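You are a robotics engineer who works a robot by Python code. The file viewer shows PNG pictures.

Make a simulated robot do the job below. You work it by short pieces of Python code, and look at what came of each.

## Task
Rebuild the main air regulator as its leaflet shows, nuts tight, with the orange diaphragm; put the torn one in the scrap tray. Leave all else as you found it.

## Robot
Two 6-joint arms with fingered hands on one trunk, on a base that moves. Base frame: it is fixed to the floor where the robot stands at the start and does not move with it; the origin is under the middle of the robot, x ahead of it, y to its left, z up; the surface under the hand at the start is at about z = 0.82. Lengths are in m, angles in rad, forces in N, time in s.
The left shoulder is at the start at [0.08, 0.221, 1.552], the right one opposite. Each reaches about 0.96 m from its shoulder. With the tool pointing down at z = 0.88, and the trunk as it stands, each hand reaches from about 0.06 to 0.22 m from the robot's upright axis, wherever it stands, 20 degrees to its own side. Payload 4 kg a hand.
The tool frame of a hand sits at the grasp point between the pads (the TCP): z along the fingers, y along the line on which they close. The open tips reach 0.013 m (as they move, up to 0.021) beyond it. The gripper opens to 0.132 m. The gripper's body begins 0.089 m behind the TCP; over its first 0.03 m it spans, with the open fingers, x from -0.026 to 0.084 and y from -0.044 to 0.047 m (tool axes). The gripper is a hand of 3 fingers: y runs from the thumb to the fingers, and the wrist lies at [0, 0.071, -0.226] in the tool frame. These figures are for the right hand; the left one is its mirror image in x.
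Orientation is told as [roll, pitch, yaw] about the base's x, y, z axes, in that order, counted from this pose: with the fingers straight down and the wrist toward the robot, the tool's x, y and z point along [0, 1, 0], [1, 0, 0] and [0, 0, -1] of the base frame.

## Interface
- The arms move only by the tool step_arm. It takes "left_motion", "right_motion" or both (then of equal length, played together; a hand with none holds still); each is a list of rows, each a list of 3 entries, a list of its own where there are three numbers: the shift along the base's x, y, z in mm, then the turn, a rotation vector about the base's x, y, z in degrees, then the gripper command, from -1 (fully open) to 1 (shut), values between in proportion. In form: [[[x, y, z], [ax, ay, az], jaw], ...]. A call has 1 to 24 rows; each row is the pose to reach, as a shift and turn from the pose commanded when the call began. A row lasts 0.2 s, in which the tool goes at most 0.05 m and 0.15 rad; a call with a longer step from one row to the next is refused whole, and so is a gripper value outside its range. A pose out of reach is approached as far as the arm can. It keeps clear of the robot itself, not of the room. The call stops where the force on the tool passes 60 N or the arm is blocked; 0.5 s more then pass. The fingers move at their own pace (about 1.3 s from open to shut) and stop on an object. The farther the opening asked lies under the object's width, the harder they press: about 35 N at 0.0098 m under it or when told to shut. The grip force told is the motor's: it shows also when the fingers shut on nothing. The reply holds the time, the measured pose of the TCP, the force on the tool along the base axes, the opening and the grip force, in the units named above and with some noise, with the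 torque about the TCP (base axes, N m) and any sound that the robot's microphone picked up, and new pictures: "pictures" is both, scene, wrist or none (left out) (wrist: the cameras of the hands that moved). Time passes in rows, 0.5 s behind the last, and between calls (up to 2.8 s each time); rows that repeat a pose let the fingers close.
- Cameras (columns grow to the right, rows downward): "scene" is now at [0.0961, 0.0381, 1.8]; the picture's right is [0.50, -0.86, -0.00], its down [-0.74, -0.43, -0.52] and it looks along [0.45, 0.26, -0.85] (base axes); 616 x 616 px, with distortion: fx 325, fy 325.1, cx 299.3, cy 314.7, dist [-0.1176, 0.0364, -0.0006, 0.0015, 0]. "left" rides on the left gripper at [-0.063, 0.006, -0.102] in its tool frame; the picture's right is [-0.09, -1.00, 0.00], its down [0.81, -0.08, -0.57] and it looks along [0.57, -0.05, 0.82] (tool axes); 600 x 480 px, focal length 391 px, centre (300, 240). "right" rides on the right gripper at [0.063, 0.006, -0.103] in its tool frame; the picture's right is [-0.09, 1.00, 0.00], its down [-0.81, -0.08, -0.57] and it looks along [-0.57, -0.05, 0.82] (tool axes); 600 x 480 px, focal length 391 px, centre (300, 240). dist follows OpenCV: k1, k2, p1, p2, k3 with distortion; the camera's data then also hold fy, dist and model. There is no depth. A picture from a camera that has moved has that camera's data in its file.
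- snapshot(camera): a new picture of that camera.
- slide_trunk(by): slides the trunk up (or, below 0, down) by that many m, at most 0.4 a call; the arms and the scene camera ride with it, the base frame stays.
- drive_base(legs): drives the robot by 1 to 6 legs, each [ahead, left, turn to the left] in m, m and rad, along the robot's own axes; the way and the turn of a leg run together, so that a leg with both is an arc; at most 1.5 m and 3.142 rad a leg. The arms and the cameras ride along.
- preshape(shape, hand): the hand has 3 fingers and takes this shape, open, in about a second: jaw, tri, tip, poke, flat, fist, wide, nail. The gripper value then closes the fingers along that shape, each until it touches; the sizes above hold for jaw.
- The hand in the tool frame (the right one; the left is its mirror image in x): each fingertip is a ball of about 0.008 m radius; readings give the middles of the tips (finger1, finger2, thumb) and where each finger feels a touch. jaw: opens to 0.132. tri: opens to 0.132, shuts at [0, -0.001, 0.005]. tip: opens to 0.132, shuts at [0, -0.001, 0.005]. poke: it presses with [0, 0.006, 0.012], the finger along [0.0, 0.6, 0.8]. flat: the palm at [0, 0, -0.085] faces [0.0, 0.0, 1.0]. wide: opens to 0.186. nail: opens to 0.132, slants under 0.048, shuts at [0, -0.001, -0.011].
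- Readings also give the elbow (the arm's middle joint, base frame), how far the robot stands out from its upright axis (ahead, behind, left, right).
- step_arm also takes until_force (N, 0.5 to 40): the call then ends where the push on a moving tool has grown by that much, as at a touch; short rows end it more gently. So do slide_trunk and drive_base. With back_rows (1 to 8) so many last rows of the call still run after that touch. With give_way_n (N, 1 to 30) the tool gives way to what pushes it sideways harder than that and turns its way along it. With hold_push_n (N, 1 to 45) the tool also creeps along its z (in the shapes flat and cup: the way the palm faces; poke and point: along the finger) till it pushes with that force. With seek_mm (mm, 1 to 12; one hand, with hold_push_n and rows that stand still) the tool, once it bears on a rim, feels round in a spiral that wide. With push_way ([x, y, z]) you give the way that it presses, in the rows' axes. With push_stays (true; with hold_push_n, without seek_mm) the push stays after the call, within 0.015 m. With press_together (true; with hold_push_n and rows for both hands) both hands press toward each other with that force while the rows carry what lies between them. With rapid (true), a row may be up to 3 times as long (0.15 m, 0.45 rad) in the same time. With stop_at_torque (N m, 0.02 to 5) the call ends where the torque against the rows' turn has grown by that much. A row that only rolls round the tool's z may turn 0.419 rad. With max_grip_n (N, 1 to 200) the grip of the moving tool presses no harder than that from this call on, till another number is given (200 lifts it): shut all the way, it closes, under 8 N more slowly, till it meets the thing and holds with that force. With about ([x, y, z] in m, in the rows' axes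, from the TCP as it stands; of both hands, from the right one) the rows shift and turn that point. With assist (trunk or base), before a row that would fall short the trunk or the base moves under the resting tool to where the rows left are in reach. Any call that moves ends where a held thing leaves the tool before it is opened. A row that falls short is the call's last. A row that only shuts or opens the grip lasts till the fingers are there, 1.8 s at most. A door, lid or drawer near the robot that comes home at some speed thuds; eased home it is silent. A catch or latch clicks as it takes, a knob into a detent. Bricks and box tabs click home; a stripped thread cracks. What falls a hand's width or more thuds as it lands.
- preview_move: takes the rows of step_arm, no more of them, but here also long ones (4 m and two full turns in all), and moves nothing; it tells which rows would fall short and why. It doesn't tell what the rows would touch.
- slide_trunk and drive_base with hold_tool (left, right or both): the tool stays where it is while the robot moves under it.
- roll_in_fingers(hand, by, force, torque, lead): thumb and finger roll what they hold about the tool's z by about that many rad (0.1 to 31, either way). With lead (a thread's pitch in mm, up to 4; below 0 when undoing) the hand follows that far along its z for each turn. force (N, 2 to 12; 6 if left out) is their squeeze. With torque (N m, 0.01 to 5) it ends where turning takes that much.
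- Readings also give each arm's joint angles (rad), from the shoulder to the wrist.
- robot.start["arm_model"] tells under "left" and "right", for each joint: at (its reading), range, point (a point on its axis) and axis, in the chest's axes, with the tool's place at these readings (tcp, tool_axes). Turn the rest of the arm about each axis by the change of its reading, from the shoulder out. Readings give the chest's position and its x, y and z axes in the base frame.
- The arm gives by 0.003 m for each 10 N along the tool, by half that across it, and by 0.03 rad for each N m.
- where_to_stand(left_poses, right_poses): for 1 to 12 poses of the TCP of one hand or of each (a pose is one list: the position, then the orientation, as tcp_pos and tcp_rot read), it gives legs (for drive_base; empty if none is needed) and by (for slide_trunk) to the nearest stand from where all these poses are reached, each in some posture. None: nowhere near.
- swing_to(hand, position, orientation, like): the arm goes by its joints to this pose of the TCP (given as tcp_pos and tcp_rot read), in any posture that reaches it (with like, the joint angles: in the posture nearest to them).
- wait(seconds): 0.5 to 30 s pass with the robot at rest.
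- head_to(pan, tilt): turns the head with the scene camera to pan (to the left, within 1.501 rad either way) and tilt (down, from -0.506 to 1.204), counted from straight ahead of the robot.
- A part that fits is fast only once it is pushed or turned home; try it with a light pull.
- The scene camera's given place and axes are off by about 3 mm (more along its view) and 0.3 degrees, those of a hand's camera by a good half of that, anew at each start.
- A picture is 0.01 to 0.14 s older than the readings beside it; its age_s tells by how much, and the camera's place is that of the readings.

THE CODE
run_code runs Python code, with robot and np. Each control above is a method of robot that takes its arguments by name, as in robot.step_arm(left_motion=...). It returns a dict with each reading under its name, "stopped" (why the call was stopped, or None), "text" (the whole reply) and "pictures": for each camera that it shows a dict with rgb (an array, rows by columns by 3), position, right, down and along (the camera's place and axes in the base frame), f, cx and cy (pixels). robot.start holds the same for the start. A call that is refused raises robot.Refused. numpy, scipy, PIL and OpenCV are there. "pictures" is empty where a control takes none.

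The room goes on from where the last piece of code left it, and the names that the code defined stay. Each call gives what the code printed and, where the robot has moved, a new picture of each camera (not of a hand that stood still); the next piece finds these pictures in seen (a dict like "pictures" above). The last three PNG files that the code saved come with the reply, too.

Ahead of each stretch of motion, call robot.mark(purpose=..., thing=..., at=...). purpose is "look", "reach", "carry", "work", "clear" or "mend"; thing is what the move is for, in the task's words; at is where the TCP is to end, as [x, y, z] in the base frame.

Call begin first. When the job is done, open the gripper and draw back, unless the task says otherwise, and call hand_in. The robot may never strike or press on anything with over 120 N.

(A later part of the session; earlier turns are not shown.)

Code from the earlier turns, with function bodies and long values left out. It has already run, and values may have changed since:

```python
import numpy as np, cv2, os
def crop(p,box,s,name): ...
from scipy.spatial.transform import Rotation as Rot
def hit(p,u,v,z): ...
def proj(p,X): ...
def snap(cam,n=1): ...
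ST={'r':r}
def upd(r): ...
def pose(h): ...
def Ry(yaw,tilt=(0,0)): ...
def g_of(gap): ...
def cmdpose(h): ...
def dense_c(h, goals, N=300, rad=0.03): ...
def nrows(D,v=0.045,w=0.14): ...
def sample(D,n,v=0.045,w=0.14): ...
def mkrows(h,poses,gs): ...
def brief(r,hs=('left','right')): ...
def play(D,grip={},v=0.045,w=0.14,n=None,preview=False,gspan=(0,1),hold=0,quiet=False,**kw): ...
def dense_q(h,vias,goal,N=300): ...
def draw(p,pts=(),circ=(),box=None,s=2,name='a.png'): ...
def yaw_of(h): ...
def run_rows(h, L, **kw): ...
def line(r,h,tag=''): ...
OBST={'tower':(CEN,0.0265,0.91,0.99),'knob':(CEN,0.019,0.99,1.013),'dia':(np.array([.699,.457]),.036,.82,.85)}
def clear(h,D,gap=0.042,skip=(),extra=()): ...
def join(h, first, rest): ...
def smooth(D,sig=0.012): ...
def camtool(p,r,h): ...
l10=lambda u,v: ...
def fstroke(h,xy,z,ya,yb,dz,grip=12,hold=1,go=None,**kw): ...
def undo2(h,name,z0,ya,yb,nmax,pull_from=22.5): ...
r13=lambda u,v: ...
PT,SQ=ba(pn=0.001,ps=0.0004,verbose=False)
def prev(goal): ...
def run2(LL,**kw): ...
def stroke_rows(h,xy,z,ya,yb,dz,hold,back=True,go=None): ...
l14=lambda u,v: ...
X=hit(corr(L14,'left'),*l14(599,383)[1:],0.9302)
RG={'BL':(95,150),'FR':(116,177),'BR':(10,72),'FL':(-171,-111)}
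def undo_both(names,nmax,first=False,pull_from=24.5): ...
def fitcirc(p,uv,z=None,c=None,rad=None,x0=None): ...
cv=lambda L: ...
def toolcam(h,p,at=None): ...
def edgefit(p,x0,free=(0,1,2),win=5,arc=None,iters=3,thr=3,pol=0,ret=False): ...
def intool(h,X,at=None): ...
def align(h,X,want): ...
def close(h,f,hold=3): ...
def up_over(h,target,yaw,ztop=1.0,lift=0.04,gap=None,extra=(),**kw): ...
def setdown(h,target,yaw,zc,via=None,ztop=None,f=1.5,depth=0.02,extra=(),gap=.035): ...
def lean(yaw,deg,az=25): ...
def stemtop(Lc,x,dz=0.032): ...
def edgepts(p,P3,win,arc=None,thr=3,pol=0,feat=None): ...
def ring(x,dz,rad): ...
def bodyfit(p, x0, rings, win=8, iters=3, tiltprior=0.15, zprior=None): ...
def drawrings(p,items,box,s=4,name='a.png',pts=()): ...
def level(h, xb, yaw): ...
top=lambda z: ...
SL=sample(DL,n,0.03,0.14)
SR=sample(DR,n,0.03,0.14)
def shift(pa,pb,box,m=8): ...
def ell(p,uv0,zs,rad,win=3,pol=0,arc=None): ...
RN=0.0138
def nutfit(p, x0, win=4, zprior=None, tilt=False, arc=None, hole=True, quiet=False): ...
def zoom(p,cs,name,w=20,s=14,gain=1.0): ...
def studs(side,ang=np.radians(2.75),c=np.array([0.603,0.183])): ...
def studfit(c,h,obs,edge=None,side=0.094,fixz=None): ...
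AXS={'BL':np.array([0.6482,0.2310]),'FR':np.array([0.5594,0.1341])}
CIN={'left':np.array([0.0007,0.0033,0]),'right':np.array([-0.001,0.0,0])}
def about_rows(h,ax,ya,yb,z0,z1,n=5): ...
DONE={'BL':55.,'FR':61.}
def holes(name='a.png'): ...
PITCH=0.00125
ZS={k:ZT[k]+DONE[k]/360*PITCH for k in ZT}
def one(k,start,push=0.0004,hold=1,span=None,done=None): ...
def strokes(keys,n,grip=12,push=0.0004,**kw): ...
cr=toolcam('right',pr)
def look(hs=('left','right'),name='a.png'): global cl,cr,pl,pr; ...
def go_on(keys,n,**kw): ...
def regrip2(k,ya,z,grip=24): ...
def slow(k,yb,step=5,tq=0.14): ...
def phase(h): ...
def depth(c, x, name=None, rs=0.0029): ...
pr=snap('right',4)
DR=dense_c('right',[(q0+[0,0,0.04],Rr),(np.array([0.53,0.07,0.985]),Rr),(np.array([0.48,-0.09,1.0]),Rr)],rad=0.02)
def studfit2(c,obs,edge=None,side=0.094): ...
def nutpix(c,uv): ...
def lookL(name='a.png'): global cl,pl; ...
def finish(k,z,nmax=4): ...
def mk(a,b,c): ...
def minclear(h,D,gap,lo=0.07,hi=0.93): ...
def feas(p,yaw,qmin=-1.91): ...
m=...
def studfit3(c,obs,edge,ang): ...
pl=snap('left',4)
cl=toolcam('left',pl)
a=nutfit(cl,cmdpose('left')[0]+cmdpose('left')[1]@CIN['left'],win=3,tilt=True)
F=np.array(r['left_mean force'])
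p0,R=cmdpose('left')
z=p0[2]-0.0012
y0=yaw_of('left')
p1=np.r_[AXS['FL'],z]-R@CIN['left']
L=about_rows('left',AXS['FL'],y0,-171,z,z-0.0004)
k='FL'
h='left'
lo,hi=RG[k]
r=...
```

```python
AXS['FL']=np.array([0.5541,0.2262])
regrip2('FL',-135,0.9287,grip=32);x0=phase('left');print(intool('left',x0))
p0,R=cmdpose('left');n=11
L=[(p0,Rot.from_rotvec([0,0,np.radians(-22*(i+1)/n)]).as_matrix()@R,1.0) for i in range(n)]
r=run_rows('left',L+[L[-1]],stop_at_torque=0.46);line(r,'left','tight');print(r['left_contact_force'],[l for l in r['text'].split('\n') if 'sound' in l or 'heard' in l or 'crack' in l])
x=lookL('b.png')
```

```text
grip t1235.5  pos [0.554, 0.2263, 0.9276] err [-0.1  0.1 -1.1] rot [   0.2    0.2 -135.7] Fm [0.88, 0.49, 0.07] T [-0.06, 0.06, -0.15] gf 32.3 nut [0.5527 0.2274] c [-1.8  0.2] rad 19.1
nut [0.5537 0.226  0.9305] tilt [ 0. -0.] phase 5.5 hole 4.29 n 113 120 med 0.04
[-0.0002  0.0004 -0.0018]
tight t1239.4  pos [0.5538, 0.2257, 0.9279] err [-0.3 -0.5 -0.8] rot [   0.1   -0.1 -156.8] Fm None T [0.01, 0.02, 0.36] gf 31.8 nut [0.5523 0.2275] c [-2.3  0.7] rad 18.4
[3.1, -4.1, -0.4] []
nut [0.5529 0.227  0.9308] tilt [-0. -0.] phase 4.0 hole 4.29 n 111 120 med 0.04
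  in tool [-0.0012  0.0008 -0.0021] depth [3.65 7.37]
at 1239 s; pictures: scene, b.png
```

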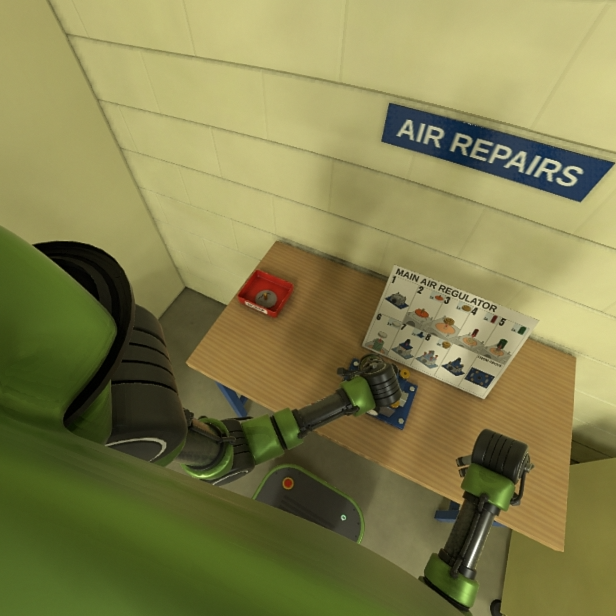

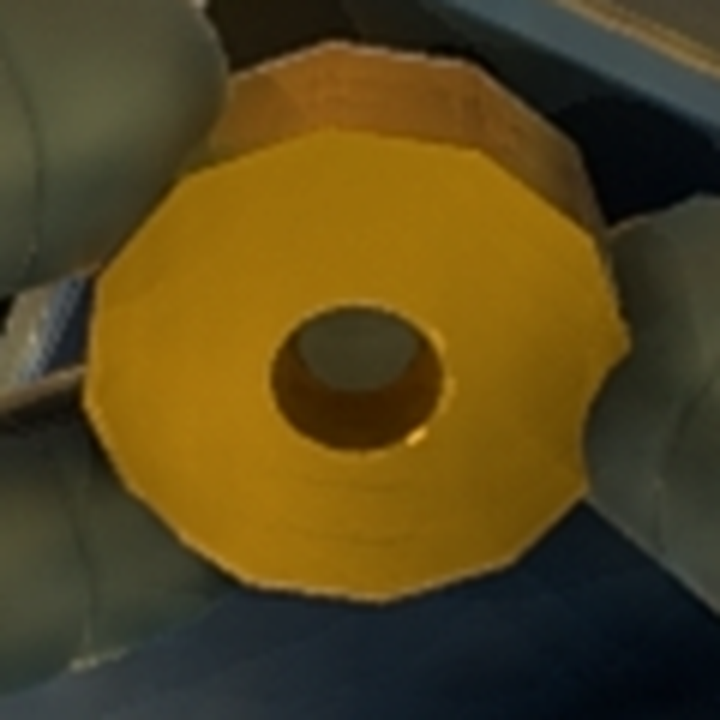

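```python
robot.mark(purpose='clear',thing='nuts',at=[0.554,0.226,0.965])
r=run_rows('left',[(*cmdpose('left'),g_of(0.036))]*2)
x=lookL('b.png')
for k in ['FR','BL']:
    u=proj(cl,PT[k]);print(k,u)
    try:
        y=nutfit(cl,PT[k],win=5,zprior=(0.9305,0.0007),quiet=True);y=nutfit(cl,y,win=2,zprior=(0.9305,0.0007))
    except Exception as e: print(e)
OBST['nFL']=(np.array([0.5543,0.2267]),0.014,0.91,0.9305)
p0,R=cmdpose('left')
first=dense_c('left',[(p0+[0,0,0.035],R)],N=60)
goalP=np.array([0.6472,0.2320,0.957])
V=[feas((0.535,0.285,0.972),-125),feas((0.535,0.35,0.95),-75),feas((0.585,0.385,0.95),-10),feas((0.635,0.35,0.965),55),feas((0.65,0.28,0.975),110)]
def rest():
    return dense_q('left',V,(goalP,Ry(140)))
D=smooth(join('left',first,rest),0.008);print(minclear('left',D,0.036,lo=0.04,hi=1.0))
play({'left':D},v=0.045,w=0.148,preview=True)
```

```text
nut [0.5528 0.2268 0.9307] tilt [-0. -0.] phase 4.0 hole 4.28 n 117 120 med 0.04
  in tool [-0.0011  0.001  -0.002 ] depth [3.7  7.73]
FR [208.3271 382.3999]
nut [0.5573 0.1288 0.927 ] tilt [0. 0.] phase 7.8 hole 4.25 n 117 120 med 0.15
BL [533.0137 308.0749]
nut [0.6384 0.2346 0.9378] tilt [0. 0.] phase 19.0 hole 4.3 n 42 14 med 0.19
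((0.016, 'nBL'), {'body': (0.031, 0.99), 'nBL': (0.016, 0.99), 'nFL': (0.023, 0.0), 'tower': (0.027, 0.99), 'knob': (0.035, 0.99)})
left [0.554 0.226 0.942] [   0.    0. -157.] [-0.61 -0.04  1.69 -0.6  -1.29 -2.07] 
left [0.552 0.232 0.965] [  -0.   -0. -154.] [-0.6  -0.04  1.76 -0.6  -1.37 -2.07] 
left [0.547 0.249 0.968] [  -0.   -0. -146.] [-0.58 -0.05  1.78 -0.63 -1.46 -1.98] 
left [0.541 0.264 0.97 ] [  -1.   -0. -137.] [-0.57 -0.06  1.8  -0.66 -1.55 -1.89] 
left [0.537 0.278 0.972] [  -0.   -0. -129.] [-0.55 -0.06  1.81 -0.69 -1.62 -1.79] 
left [0.533 0.291 0.972] [   0.    0. -121.] [-0.52 -0.07  1.81 -0.7  -1.69 -1.69] 
left [0.531 0.303 0.97 ] [   1.    0. -112.] [-0.5  -0.07  1.81 -0.71 -1.75 -1.58] 
left [0.53  0.315 0.966] [   3.   -0. -104.] [-0.47 -0.08  1.8  -0.7  -1.8  -1.47] 
left [0.53  0.325 0.962] [  4.  -1. -96.] [-0.44 -0.08  1.8  -0.69 -1.84 -1.35] 
left [0.531 0.335 0.957] [  6.  -2. -88.] [-0.41 -0.08  1.79 -0.67 -1.87 -1.24] 
left [0.533 0.345 0.952] [  8.  -3. -80.] [-0.37 -0.09  1.78 -0.64 -1.89 -1.11] 
left [0.536 0.353 0.949] [ 10.  -5. -72.] [-0.34 -0.09  1.77 -0.6  -1.91 -0.99] 
left [0.541 0.361 0.946] [ 11.  -8. -65.] [-0.3  -0.1   1.77 -0.55 -1.92 -0.87] 
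left [0.546 0.368 0.945] [ 13. -11. -57.] [-0.27 -0.1   1.78 -0.49 -1.92 -0.75] 
left [0.552 0.373 0.944] [ 13. -15. -50.] [-0.23 -0.1   1.78 -0.43 -1.92 -0.63] 
left [0.559 0.377 0.945] [ 13. -18. -42.] [-0.2  -0.1   1.79 -0.36 -1.91 -0.51] 
left [0.566 0.381 0.946] [ 11. -22. -34.] [-0.16 -0.1   1.79 -0.29 -1.91 -0.4 ] 
left [0.573 0.383 0.948] [  9. -25. -26.] [-0.13 -0.1   1.79 -0.21 -1.91 -0.28] 
left [0.581 0.385 0.949] [  6. -27. -17.] [-0.1  -0.08  1.78 -0.12 -1.9  -0.16] 
left [0.588 0.385 0.95 ] [  2. -28.  -7.] [-0.07 -0.07  1.77 -0.04 -1.91 -0.05] 
left [0.594 0.384 0.95 ] [ -2. -27.   2.] [-0.05 -0.04  1.74  0.06 -1.92  0.07] 
left [0.601 0.382 0.95 ] [ -6. -25.  11.] [-0.02 -0.01  1.71  0.15 -1.94  0.2 ] 
left [0.607 0.378 0.951] [ -9. -22.  19.] [-0.01  0.02  1.67  0.24 -1.95  0.32] 
left [0.613 0.374 0.953] [-11. -18.  27.] [ 0.01  0.06  1.63  0.34 -1.97  0.46] 
left [0.619 0.369 0.955] [-12. -14.  35.] [ 0.02  0.1   1.59  0.43 -1.97  0.6 ] 
left [0.625 0.363 0.958] [-11. -10.  42.] [ 0.02  0.14  1.55  0.51 -1.96  0.76] 
left [0.631 0.356 0.962] [-10.  -6.  49.] [ 0.02  0.16  1.52  0.57 -1.94  0.91] 
left [0.636 0.348 0.966] [-9. -4. 57.] [ 0.01  0.18  1.5   0.62 -1.9   1.07] 
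left [0.641 0.34  0.969] [-7. -3. 65.] [-0.01  0.19  1.5   0.66 -1.83  1.23] 
left [0.644 0.331 0.971] [-5. -2. 73.] [-0.02  0.2   1.5   0.68 -1.76  1.38] 
left [0.647 0.321 0.973] [-4. -1. 81.] [-0.05  0.19  1.51  0.69 -1.68  1.53] 
left [0.649 0.31  0.975] [-3. -1. 90.] [-0.07  0.19  1.52  0.68 -1.6   1.68] 
left [0.65  0.298 0.976] [-2. -0. 98.] [-0.1   0.18  1.53  0.67 -1.51  1.83] 
left [0.65  0.286 0.975] [ -0.  -0. 106.] [-0.13  0.17  1.54  0.64 -1.42  1.98] 
left [0.65  0.273 0.974] [  1.  -0. 115.] [-0.16  0.16  1.55  0.59 -1.33  2.14] 
left [0.649 0.26  0.97 ] [  1.  -0. 123.] [-0.2   0.15  1.56  0.52 -1.24  2.3 ] 
left [0.647 0.247 0.964] [  1.  -1. 131.] [-0.25  0.13  1.56  0.42 -1.14  2.48] 
left [0.647 0.237 0.959] [  0.  -0. 138.] [-0.3   0.12  1.56  0.33 -1.06  2.63] 
left [0.647 0.232 0.957] [  0.   0. 140.] [-0.31  0.12  1.56  0.29 -1.03  2.69]
at 1242 s; pictures: scene, left, b.png
```

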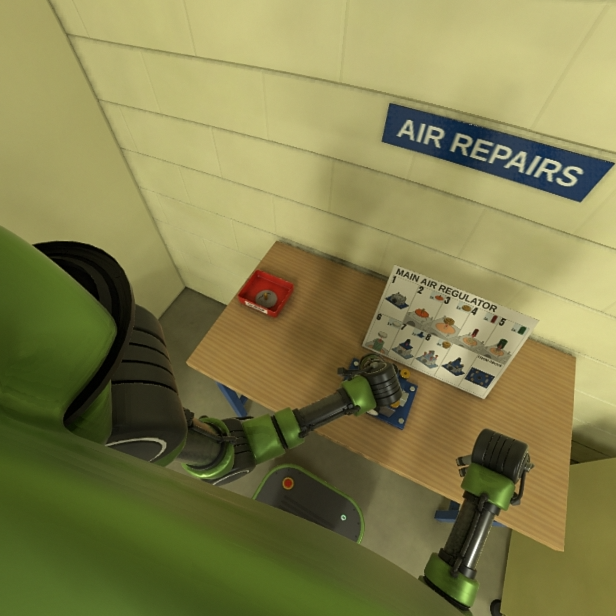

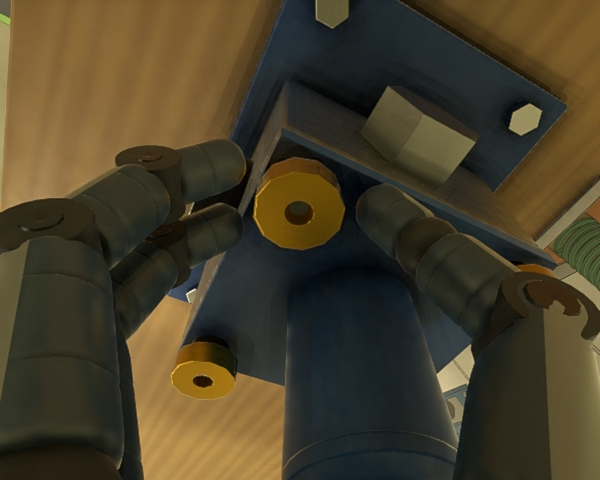

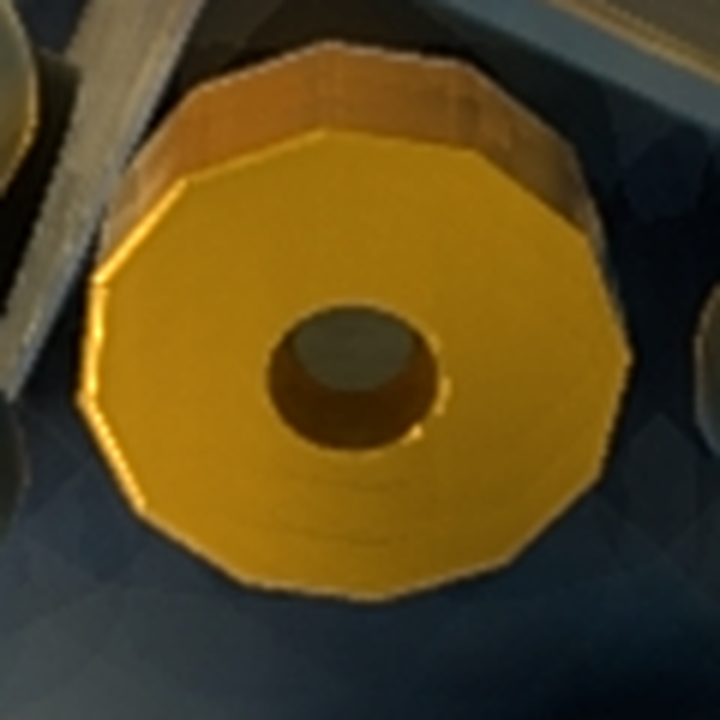

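```python
pv=robot.preview_move(left_motion=mkrows('left',sample(D,22,0.045,0.148),[g_of(0.037)]*22));print(pv['text'])
assert 'every row is in reach' in pv['text']
robot.mark(purpose='reach',thing='nuts',at=[0.6472,0.232,0.930])
n=nrows(D,0.045,0.148);SL=sample(D,n,0.045,0.148);m=n//2
q0,Rr=cmdpose('right')
DR=dense_c('right',[(np.array([0.54,0.085,0.985]),Ry(152)),(np.array([0.5585,0.1335,0.957]),Ry(161))],rad=0.04);clear('right',DR,gap=0.038)
SR=sample(DR,n-m,0.045,0.148)
r=run_rows('left',[(p,R,g_of(0.037)) for p,R in SL[:m]]);line(r,'left')
assert not r['stopped'] and np.linalg.norm(pose('left')[0]-cmdpose('left')[0])<0.008
r=run2({'left':[(p,R,g_of(0.037)) for p,R in SL[m:]+[SL[-1]]],'right':[(p,R,g_of(0.037)) for p,R in SR+[SR[-1]]]});brief(r)
pl=snap('left',4);pr=snap('right',4);cl=toolcam('left',pl);cr=toolcam('right',pr);X={}
for c,h,k in [(cl,'left','BL'),(cr,'right','FR')]:
    x=nutfit(c,PT[k],win=9,quiet=True);x=nutfit(c,x,win=2.5);X[h]=x;print(h,intool(h,x),np.round(depth(c,x),2))
draw(cl,circ=[(X['left'][:3],RN)],box=(230,100,370,240),s=5,name='a.png');draw(cr,circ=[(X['right'][:3],RN)],box=(230,100,370,240),s=5,name='b.png')
```

```text
left hand would fall short: row 14, 15, 16, 17, 18, 19, 20, 21, 22 (row 14: joint 6 at its end (1 is at the shoulder); short by 0.006 m and 2.566 rad; another posture of the arm reaches the last pose; with assist the robot looks for a place from which the rows are in reach)
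left fingertips at the last pose, as now bent (base frame): [[0.635, 0.259, 0.951], [0.619, 0.241, 0.951], [0.668, 0.215, 0.953]]
Traceback (most recent call last):
  File "code167", line 2, in <module>
    assert 'every row is in reach' in pv['text']
           ^^^^^^^^^^^^^^^^^^^^^^^^^^^^^^^^^^^^^
AssertionError
at 1242 s; pictures: scene
```

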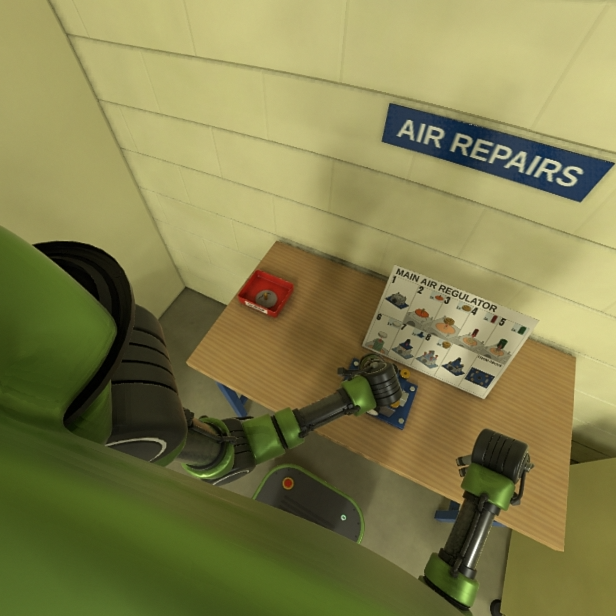

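```python
rows=mkrows('left',sample(D,22,0.045,0.148),[g_of(0.037)]*22)
for rw in rows:
    v=np.array(rw[1])
    if v[2]<-20: rw[1]=(v*(1-360/np.linalg.norm(v))).tolist()
print([round(float(np.linalg.norm(rw[1]))) for rw in rows])
pv=robot.preview_move(left_motion=rows);print(pv['text'])
assert 'every row is in reach' in pv['text']
robot.mark(purpose='reach',thing='nuts',at=[0.6472,0.232,0.930])
n=nrows(D,0.045,0.148);SL=sample(D,n,0.045,0.148);m=n//2
q0,Rr=cmdpose('right')
DR=dense_c('right',[(np.array([0.54,0.085,0.985]),Ry(152)),(np.array([0.5585,0.1335,0.957]),Ry(161))],rad=0.04);clear('right',DR,gap=0.038)
SR=sample(DR,n-m,0.045,0.148)
r=run_rows('left',[(p,R,g_of(0.037)) for p,R in SL[:m]]);line(r,'left')
assert not r['stopped'] and np.linalg.norm(pose('left')[0]-cmdpose('left')[0])<0.008
r=run2({'left':[(p,R,g_of(0.037)) for p,R in SL[m:]+[SL[-1]]],'right':[(p,R,g_of(0.037)) for p,R in SR+[SR[-1]]]});brief(r)
pl=snap('left',4);pr=snap('right',4);cl=toolcam('left',pl);cr=toolcam('right',pr);X={}
for c,h,k in [(cl,'left','BL'),(cr,'right','FR')]:
    x=nutfit(c,PT[k],win=9,quiet=True);x=nutfit(c,x,win=2.5);X[h]=x;print(h,intool(h,x),np.round(depth(c,x),2))
draw(cl,circ=[(X['left'][:3],RN)],box=(230,100,370,240),s=5,name='a.png');draw(cr,circ=[(X['right'][:3],RN)],box=(230,100,370,240),s=5,name='b.png')
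```

```text
[0, 10, 26, 41, 56, 72, 87, 102, 117, 132, 147, 162, 176, 190, 205, 220, 235, 250, 265, 281, 292, 297]
every row is in reach
left fingertips at the last pose, as now bent (base frame): [[0.635, 0.259, 0.951], [0.619, 0.241, 0.951], [0.668, 0.215, 0.953]]
clearance {'body': (0.032, 0.99), 'nFR': (0.017, 0.99), 'tower': (0.026, 0.99), 'knob': (0.03, 0.99)}
 t1246.2  pos [0.5826, 0.3849, 0.9493] err [ 2.1  0.2 -0.1] rot [  6.  -26.7 -17.1] Fm None T [-0.05, -0.02, -0.02] gf 0.1 nut [0.5853 0.385 ] c [0.4 0.4] rad 29.0
t 1250.8 stopped None chest z 1.5516 left joints allow a turn about the tool's z of: [1.745, -0.175] right joints allow a turn about the tool's z of: [1.047, -0.524]
  left pos [0.6463, 0.2322, 0.9564] rot [  0.1   0.3 139.5] F [-0.9, -0.2, -0.3] T [-0.02, -0.02, 0.03] gap 0.0366 gf 0.0 
    tips [[-0.0122, 0.0265, 0.0045], [0.0126, 0.0267, 0.0048], [-0.0001, -0.0286, 0.0037]] q [-0.321, 0.103, 0.0, 1.581, 0.288, -1.037, 2.691]
  right pos [0.5605, 0.1353, 0.9563] rot [  0.1   0.  160.7] F [-0.2, 0.1, 0.0] T [-0.01, -0.01, 0.03] gap 0.0384 gf 0.1 
    tips [[0.0117, 0.027, 0.0048], [-0.0113, 0.0268, 0.0055], [0.0, -0.0283, 0.0038]] q [-0.562, -0.075, 0.0, 1.78, -0.553, -1.271, -2.197]
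nut [0.6478 0.2313 0.9302] tilt [ 0. -0.] phase 23.6 hole 4.28 n 116 120 med 0.05
left [ 0.0002 -0.0009  0.0268] [3.6  5.55]
nut [0.5578 0.1317 0.9337] tilt [-0.  0.] phase 8.0 hole 4.13 n 112 120 med 0.04
right [0.0019 0.0001 0.0233] [3.7  3.83]
at 1251 s; pictures: scene, right, left, a.png, b.png
```

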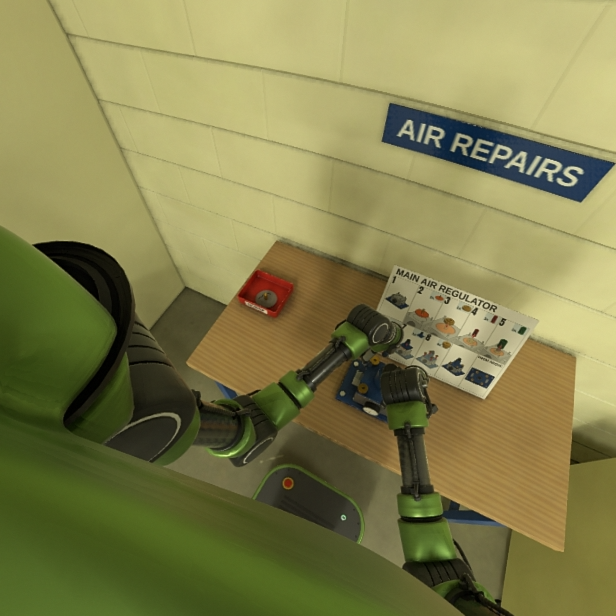

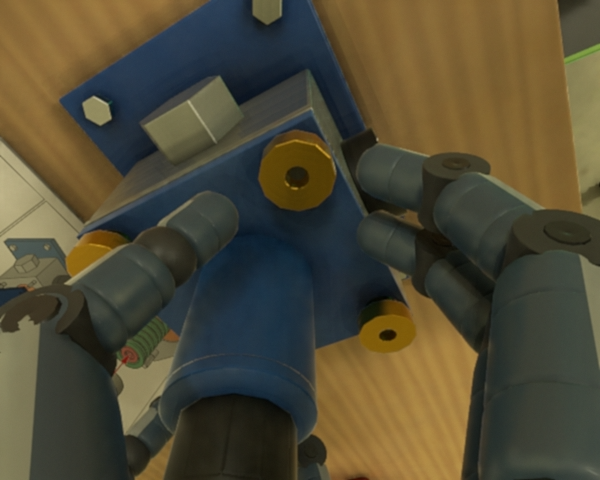

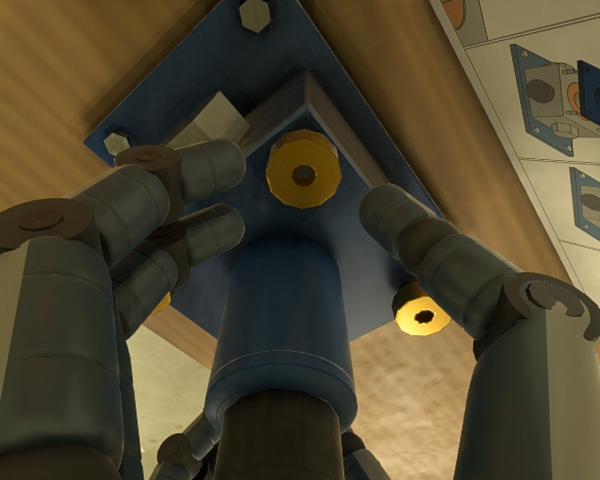

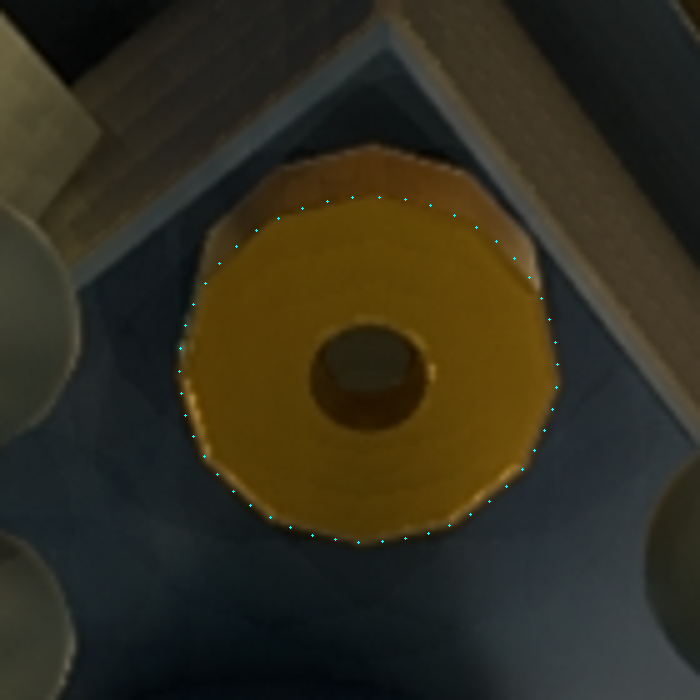

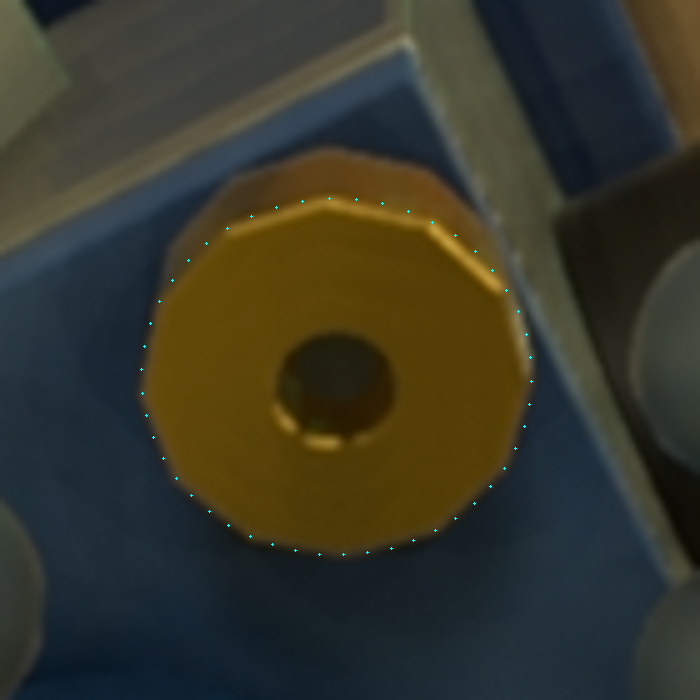

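```python
def allphase():
    cl=toolcam('left',snap('left',5));cr=toolcam('right',snap('right',5));out={}
    for c,k,uv in [(cl,'BL',None),(cr,'FR',None),(cl,'BR',(424,316)),(cr,'FL',(387,335))]:
        x0=X['left' if k=='BL' else 'right'] if uv is None else hit(c,uv[0],uv[1],0.931)
        x=nutfit(c,x0,win=3,quiet=True,zprior=None if uv is None else (0.931,0.001));x=nutfit(c,x,win=2,quiet=True,zprior=None if uv is None else (0.931,0.001));out[k]=round(np.degrees(x[5])%30,2)
    print(ST['r']['time_s'],out);return cl,cr
cl,cr=allphase()
upd(robot.wait(seconds=20));cl,cr=allphase()
zoom(cl,[(423,310)],'a.png',w=36,s=10,gain=1.2);zoom(cr,[(387,328)],'b.png',w=36,s=10,gain=1.6)
```

```text
1250.8 {'BL': np.float64(24.36), 'FR': np.float64(7.98), 'BR': np.float64(8.42), 'FL': np.float64(3.87)}
1270.8 {'BL': np.float64(24.67), 'FR': np.float64(7.6), 'BR': np.float64(5.76), 'FL': np.float64(5.3)}
at 1271 s; pictures: scene, a.png, b.png
```

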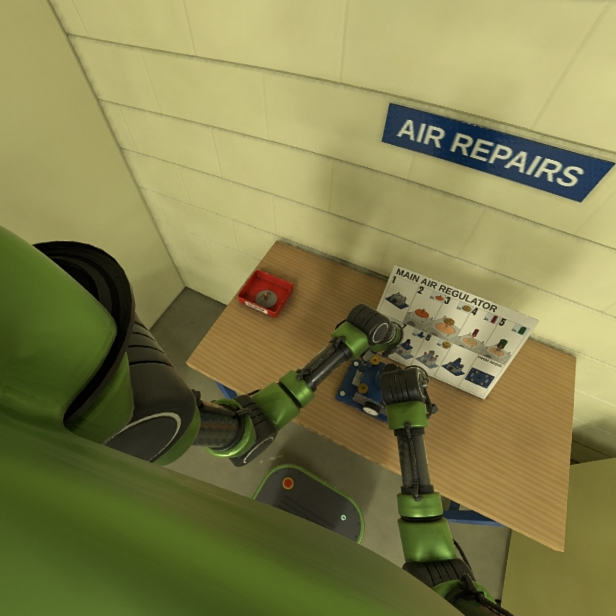

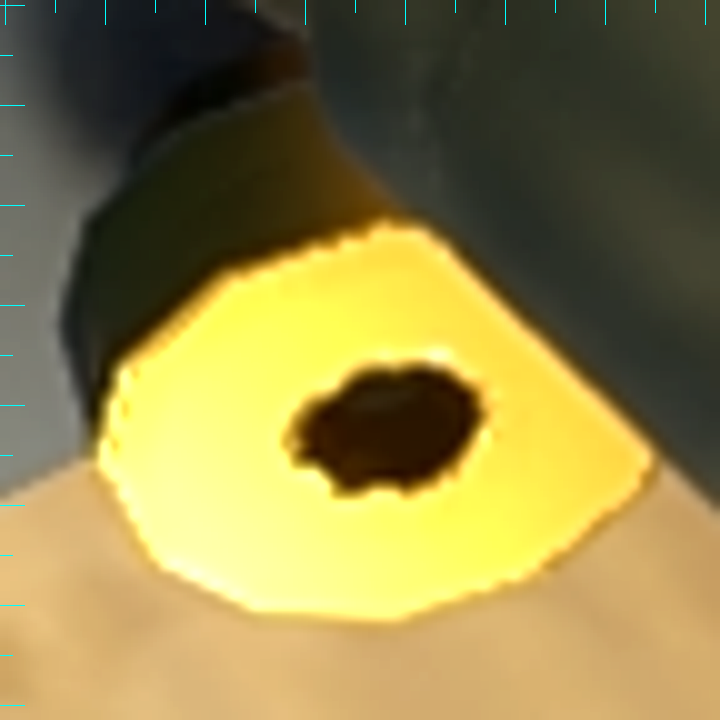

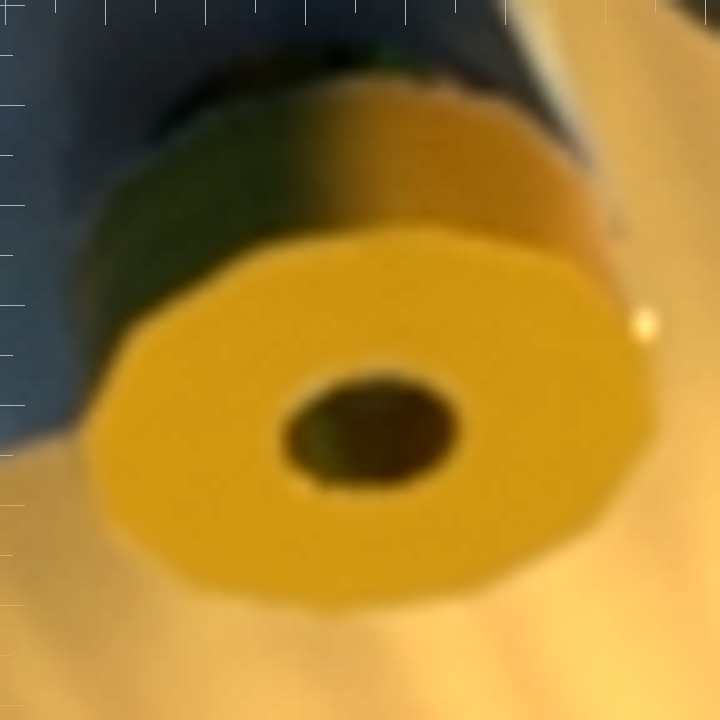

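```python
LL={};YA={'left':145,'right':161}
for h,c,zt in [('left',cl,0.9305),('right',cr,0.9316)]:
    u=proj(c,X[h][:3]);P_=hit(c,u[0],u[1],zt);t=P_-Ry(YA[h])@np.array([0.0006,0.0006,-0.0012]);print(h,P_,t)
    p0,R=cmdpose(h);y0=yaw_of(h)
    LL[h]=[(np.r_[t[:2],p0[2]+(t[2]-p0[2])*s],Ry(y0+(YA[h]-y0)*s),g_of(0.037)) for s in [0.25,0.6,0.88,1,1]]+[(t,Ry(YA[h]),1.0)]*4
robot.mark(purpose='work',thing='nuts',at=[float(v) for v in LL['left'][-1][0]])
r=run2(LL,max_grip_n=35)
for h in LL: line(r,h,'grip');x=phase(h);print('   ',intool(h,x))
LL={};n=7
for h in ['left','right']:
    p0,R=cmdpose(h);LL[h]=[(p0,Rot.from_rotvec([0,0,np.radians(-17*(i+1)/n)]).as_matrix()@R,1.0) for i in range(n)];LL[h]+=[LL[h][-1]]
r=run2(LL,stop_at_torque=0.55)
for h in LL: line(r,h,'tight');x=phase(h);print('   ',intool(h,x),r[h+'_contact_force'])
print([l for l in r['text'].split('\n') if 'sound' in l or 'heard' in l or 'crack' in l])
o=look(())
```

```text
left [0.6479 0.2314 0.9305] [0.6487 0.2316 0.9293]
right [0.5582 0.1326 0.9316] [0.559  0.133  0.9304]
grip t1274.5  pos [0.649, 0.233, 0.9278] err [ 0.3  1.4 -1.5] rot [  0.3  -0.2 144.8] Fm [0.82, -0.86, 0.08] T [0.03, 0.08, 0.1] gf 35.2 nut [0.6473 0.2337] c [0.4 1.8] rad 18.8
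nut [0.6463 0.2313 0.9298] tilt [ 0. -0.] phase 22.9 hole 4.36 n 89 120 med 0.04
    [ 0.0016  0.0017 -0.0005]
grip t1274.5  pos [0.5596, 0.1345, 0.9298] err [ 0.6  1.5 -0.6] rot [  0.2  -0.2 160.5] Fm [0.37, -0.23, -0.12] T [0.01, 0.1, -0.09] gf 35.2 nut [0.5575 0.1346] c [0.6 2. ] rad 17.9
nut [0.5573 0.1322 0.9339] tilt [-0. -0.] phase 8.0 hole 4.1 n 89 120 med 0.05
    [ 0.0013  0.0014 -0.0035]
tight t1277.1  pos [0.6483, 0.2313, 0.9273] err [-0.4 -0.3 -2. ] rot [  0.   -0.2 128.2] Fm None T [0.02, 0.1, 0.36] gf 35.2 nut [0.6469 0.2325] c [0.4 1.8] rad 18.8
nut [0.6464 0.2321 0.9297] tilt [0. 0.] phase 9.6 hole 4.38 n 97 120 med 0.05
    [ 0.0015  0.0018 -0.0004] [-2.5, -1.4, -0.3]
tight t1277.1  pos [0.5589, 0.1332, 0.9297] err [-0.1  0.2 -0.7] rot [ -0.3  -0.1 144.7] Fm None T [0.0, 0.06, 0.38] gf 35.3 nut [0.558  0.1346] c [-0.6  1.5] rad 17.4
nut [0.5583 0.1333 0.9335] tilt [-0. -0.] phase 5.0 hole 4.13 n 87 120 med 0.05
    [ 0.0002  0.0008 -0.0031] [1.2, -4.1, -0.1]
[]
at 1277 s; pictures: scene, right, left, a.png
```

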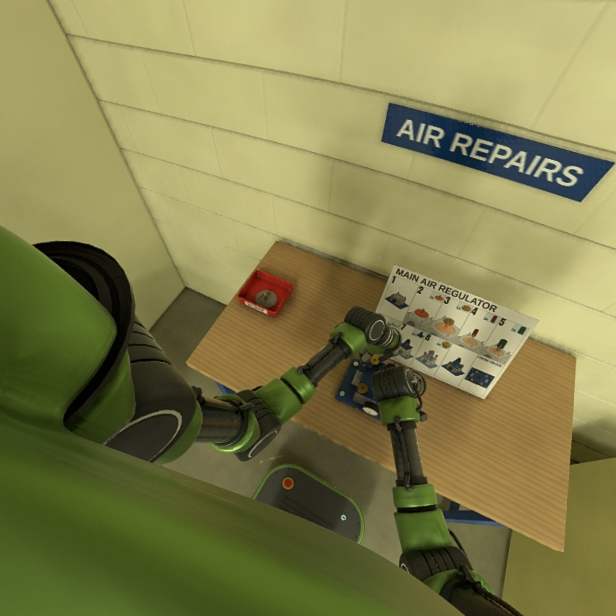

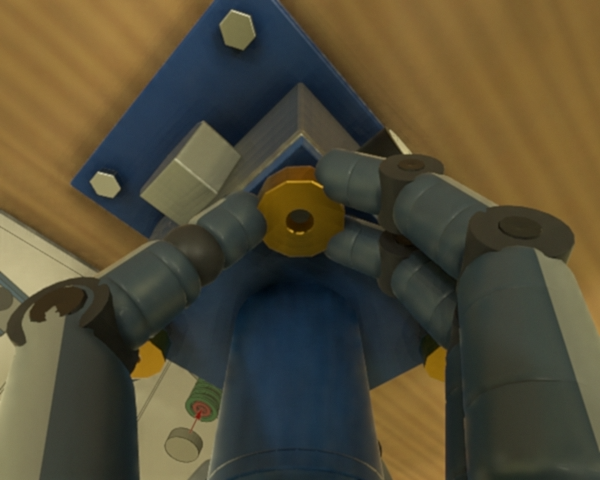

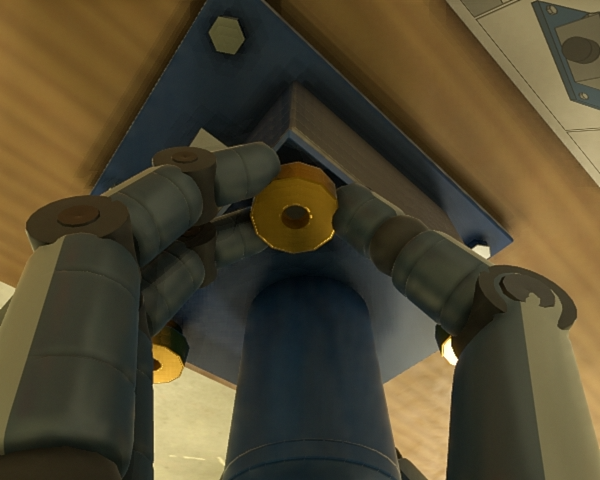

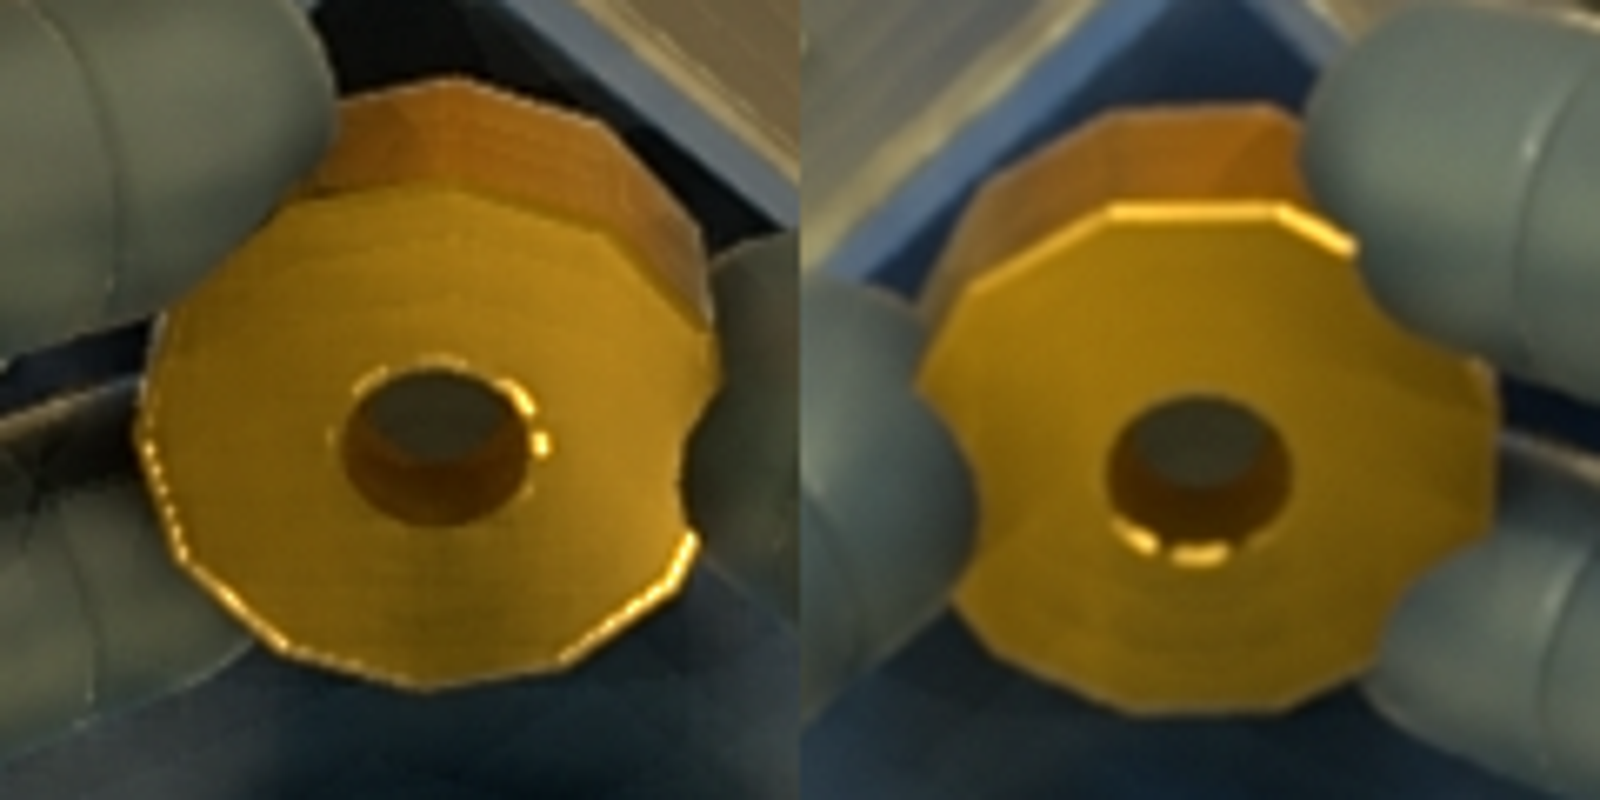

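```python
p0,R=cmdpose('left');n=4
L=[(p0,Rot.from_rotvec([0,0,np.radians(-10*(i+1)/n)]).as_matrix()@R,1.0) for i in range(n)]
r=run_rows('left',L+[L[-1]],stop_at_torque=0.25)
for h in ['left','right']: line(r,h,'tight');x=phase(h);print('   ',intool(h,x),r[h+'_contact_force'])
print([l for l in r['text'].split('\n') if 'sound' in l or 'heard' in l or 'crack' in l])
o=look(())
```

```text
tight t1278.3  pos [0.6486, 0.2317, 0.9273] err [-0.1  0.1 -2. ] rot [  0.5  -0.2 118.5] Fm None T [0.04, 0.07, 0.44] gf 35.2 nut [0.6473 0.2331] c [0.4 1.8] rad 18.8
nut [0.646  0.2319 0.9292] tilt [-0.   1.2] phase 4.1 hole 4.39 n 92 120 med 0.05
    [0.0023 0.0015 0.0001] [-2.2, -1.4, -0.7]
tight t1278.3  pos [0.5589, 0.1332, 0.9297] err [-0.1  0.2 -0.7] rot [ -0.3  -0.1 144.7] Fm None T [-0.02, 0.08, 0.43] gf 35.0 nut [0.5572 0.1341] c [0.3 1.9] rad 17.8
nut [0.5583 0.1332 0.9335] tilt [-0.1 -0. ] phase 5.3 hole 4.12 n 89 120 med 0.05
    [ 0.0002  0.0007 -0.0031] [0.8, -3.9, 0.0]
[]
at 1278 s; pictures: scene, left, a.png
```

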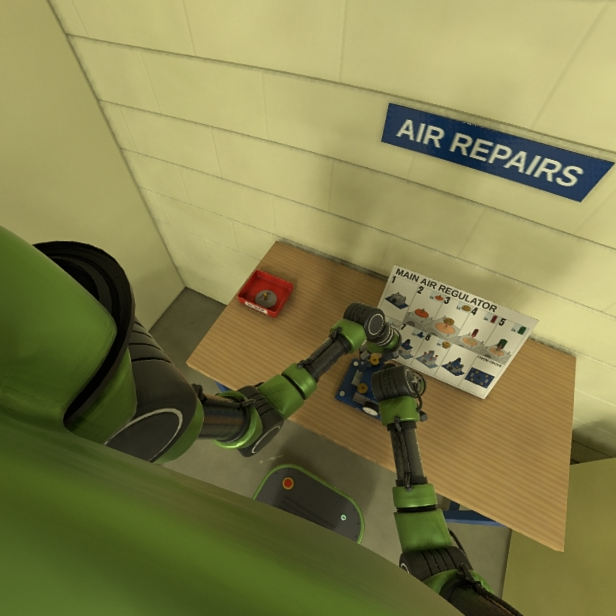

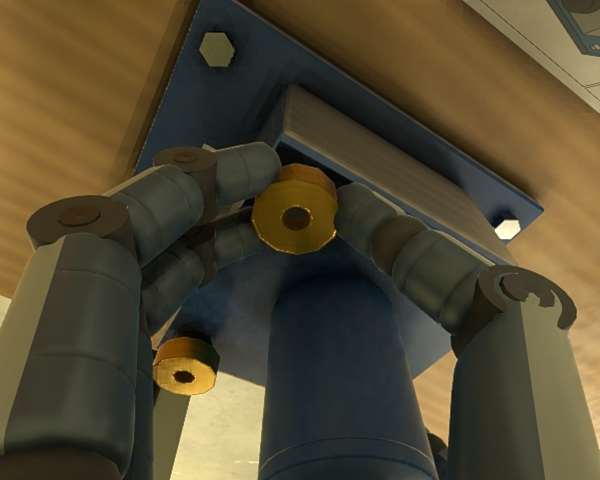

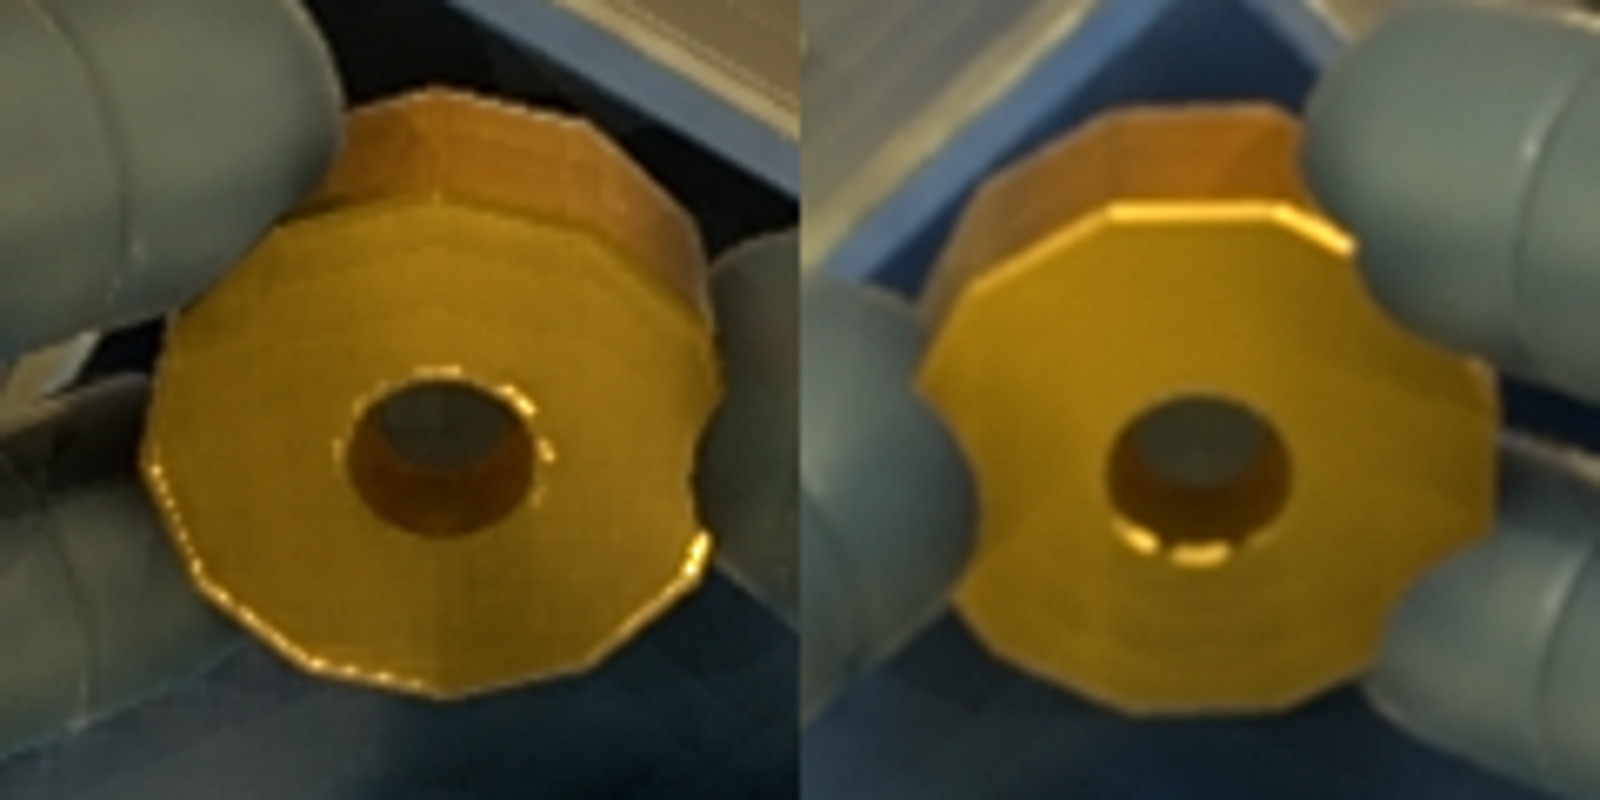

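```python
robot.mark(purpose='clear',thing='nuts',at=[0.55,0.42,1.03])
r=run2({h:[(*cmdpose(h),g_of(0.040))]*2 for h in ['left','right']})
for h in ['left','right']:
    x=phase(h);c=toolcam(h,snap(h,4));print(h,intool(h,x),np.round(depth(c,x),2))
o=look(())
p0,R=cmdpose('left');q0,Rr=cmdpose('right')
DL=dense_c('left',[(p0+[0,0,0.042],R),(np.array([0.635,0.31,1.0]),Ry(115)),(np.array([0.55,0.42,1.03]),Ry(115))],rad=0.021);print(minclear('left',DL,0.04,lo=0.0,hi=1))
DR=dense_c('right',[(q0+[0,0,0.042],Rr),(np.array([0.53,0.065,0.995]),Ry(140)),(np.array([0.47,-0.07,1.03]),Ry(135))],rad=0.021);print(minclear('right',DR,0.04,lo=0.0,hi=1))
r=play({'left':DL,'right':DR},v=0.035,grip={'left':-0.6,'right':-0.6},gspan=(0.5,1.0),hold=2)
ps=snap('scene',5)
crop(ps,(320,330,440,440),9,'b.png');crop(ps,(225,255,310,330),9,'c.png')
```

```text
nut [0.6465 0.2312 0.9295] tilt [-0.  0.] phase 6.9 hole 4.38 n 101 120 med 0.05
left [ 0.0021  0.0007 -0.0002] [4.   4.56]
nut [0.5583 0.1336 0.9349] tilt [-0. -0.] phase 5.6 hole 4.12 n 112 120 med 0.04
right [-0.0001  0.0009 -0.0045] [3.65 6.2 ]
((0.003, 'body'), {'body': (0.003, 0.0), 'nBL': (0.005, 0.0), 'nBR': (0.038, 0.0), 'tower': (0.028, 0.1), 'knob': (0.026, 0.0)})
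((0.003, 'body'), {'body': (0.003, 0.0), 'nFR': (0.005, 0.0), 'tower': (0.028, 0.09), 'knob': (0.026, 0.0), 'gauge': (0.022, 0.0)})
t 1284.0 stopped None chest z 1.5513 left_mean force: [-0.23, 0.49, 0.13] right_mean force: [-0.21, -0.16, -0.07] left joints allow a turn about the tool's z of: [0.349, -1.047] right joints allow a turn about the tool's z of: [0.873, -0.524]
  left pos [0.5511, 0.4211, 1.0287] rot [  0.2   0.2 114.5] F [0.3, -0.1, -0.3] T [-0.02, -0.01, -0.02] gap 0.1052 gf 0.0 
    tips [[-0.0115, 0.0609, 0.0051], [0.0113, 0.0613, 0.0061], [0.0006, -0.0617, 0.0044]] q [0.222, -0.093, 0.0, 2.009, 0.693, -1.707, 1.951]
  right pos [0.4704, -0.0699, 1.0311] rot [ -0.2  -0.3 134.9] F [-0.2, 0.5, 0.3] T [0.0, 0.01, -0.01] gap 0.1058 gf 0.2 
    tips [[0.011, 0.0599, 0.0043], [-0.0125, 0.0606, 0.0048], [0.0009, -0.0617, 0.004]] q [-0.047, -0.394, 0.0, 2.271, -0.501, -1.389, -2.339]
at 1284 s; pictures: scene, right, left, a.png, b.png, c.png
```

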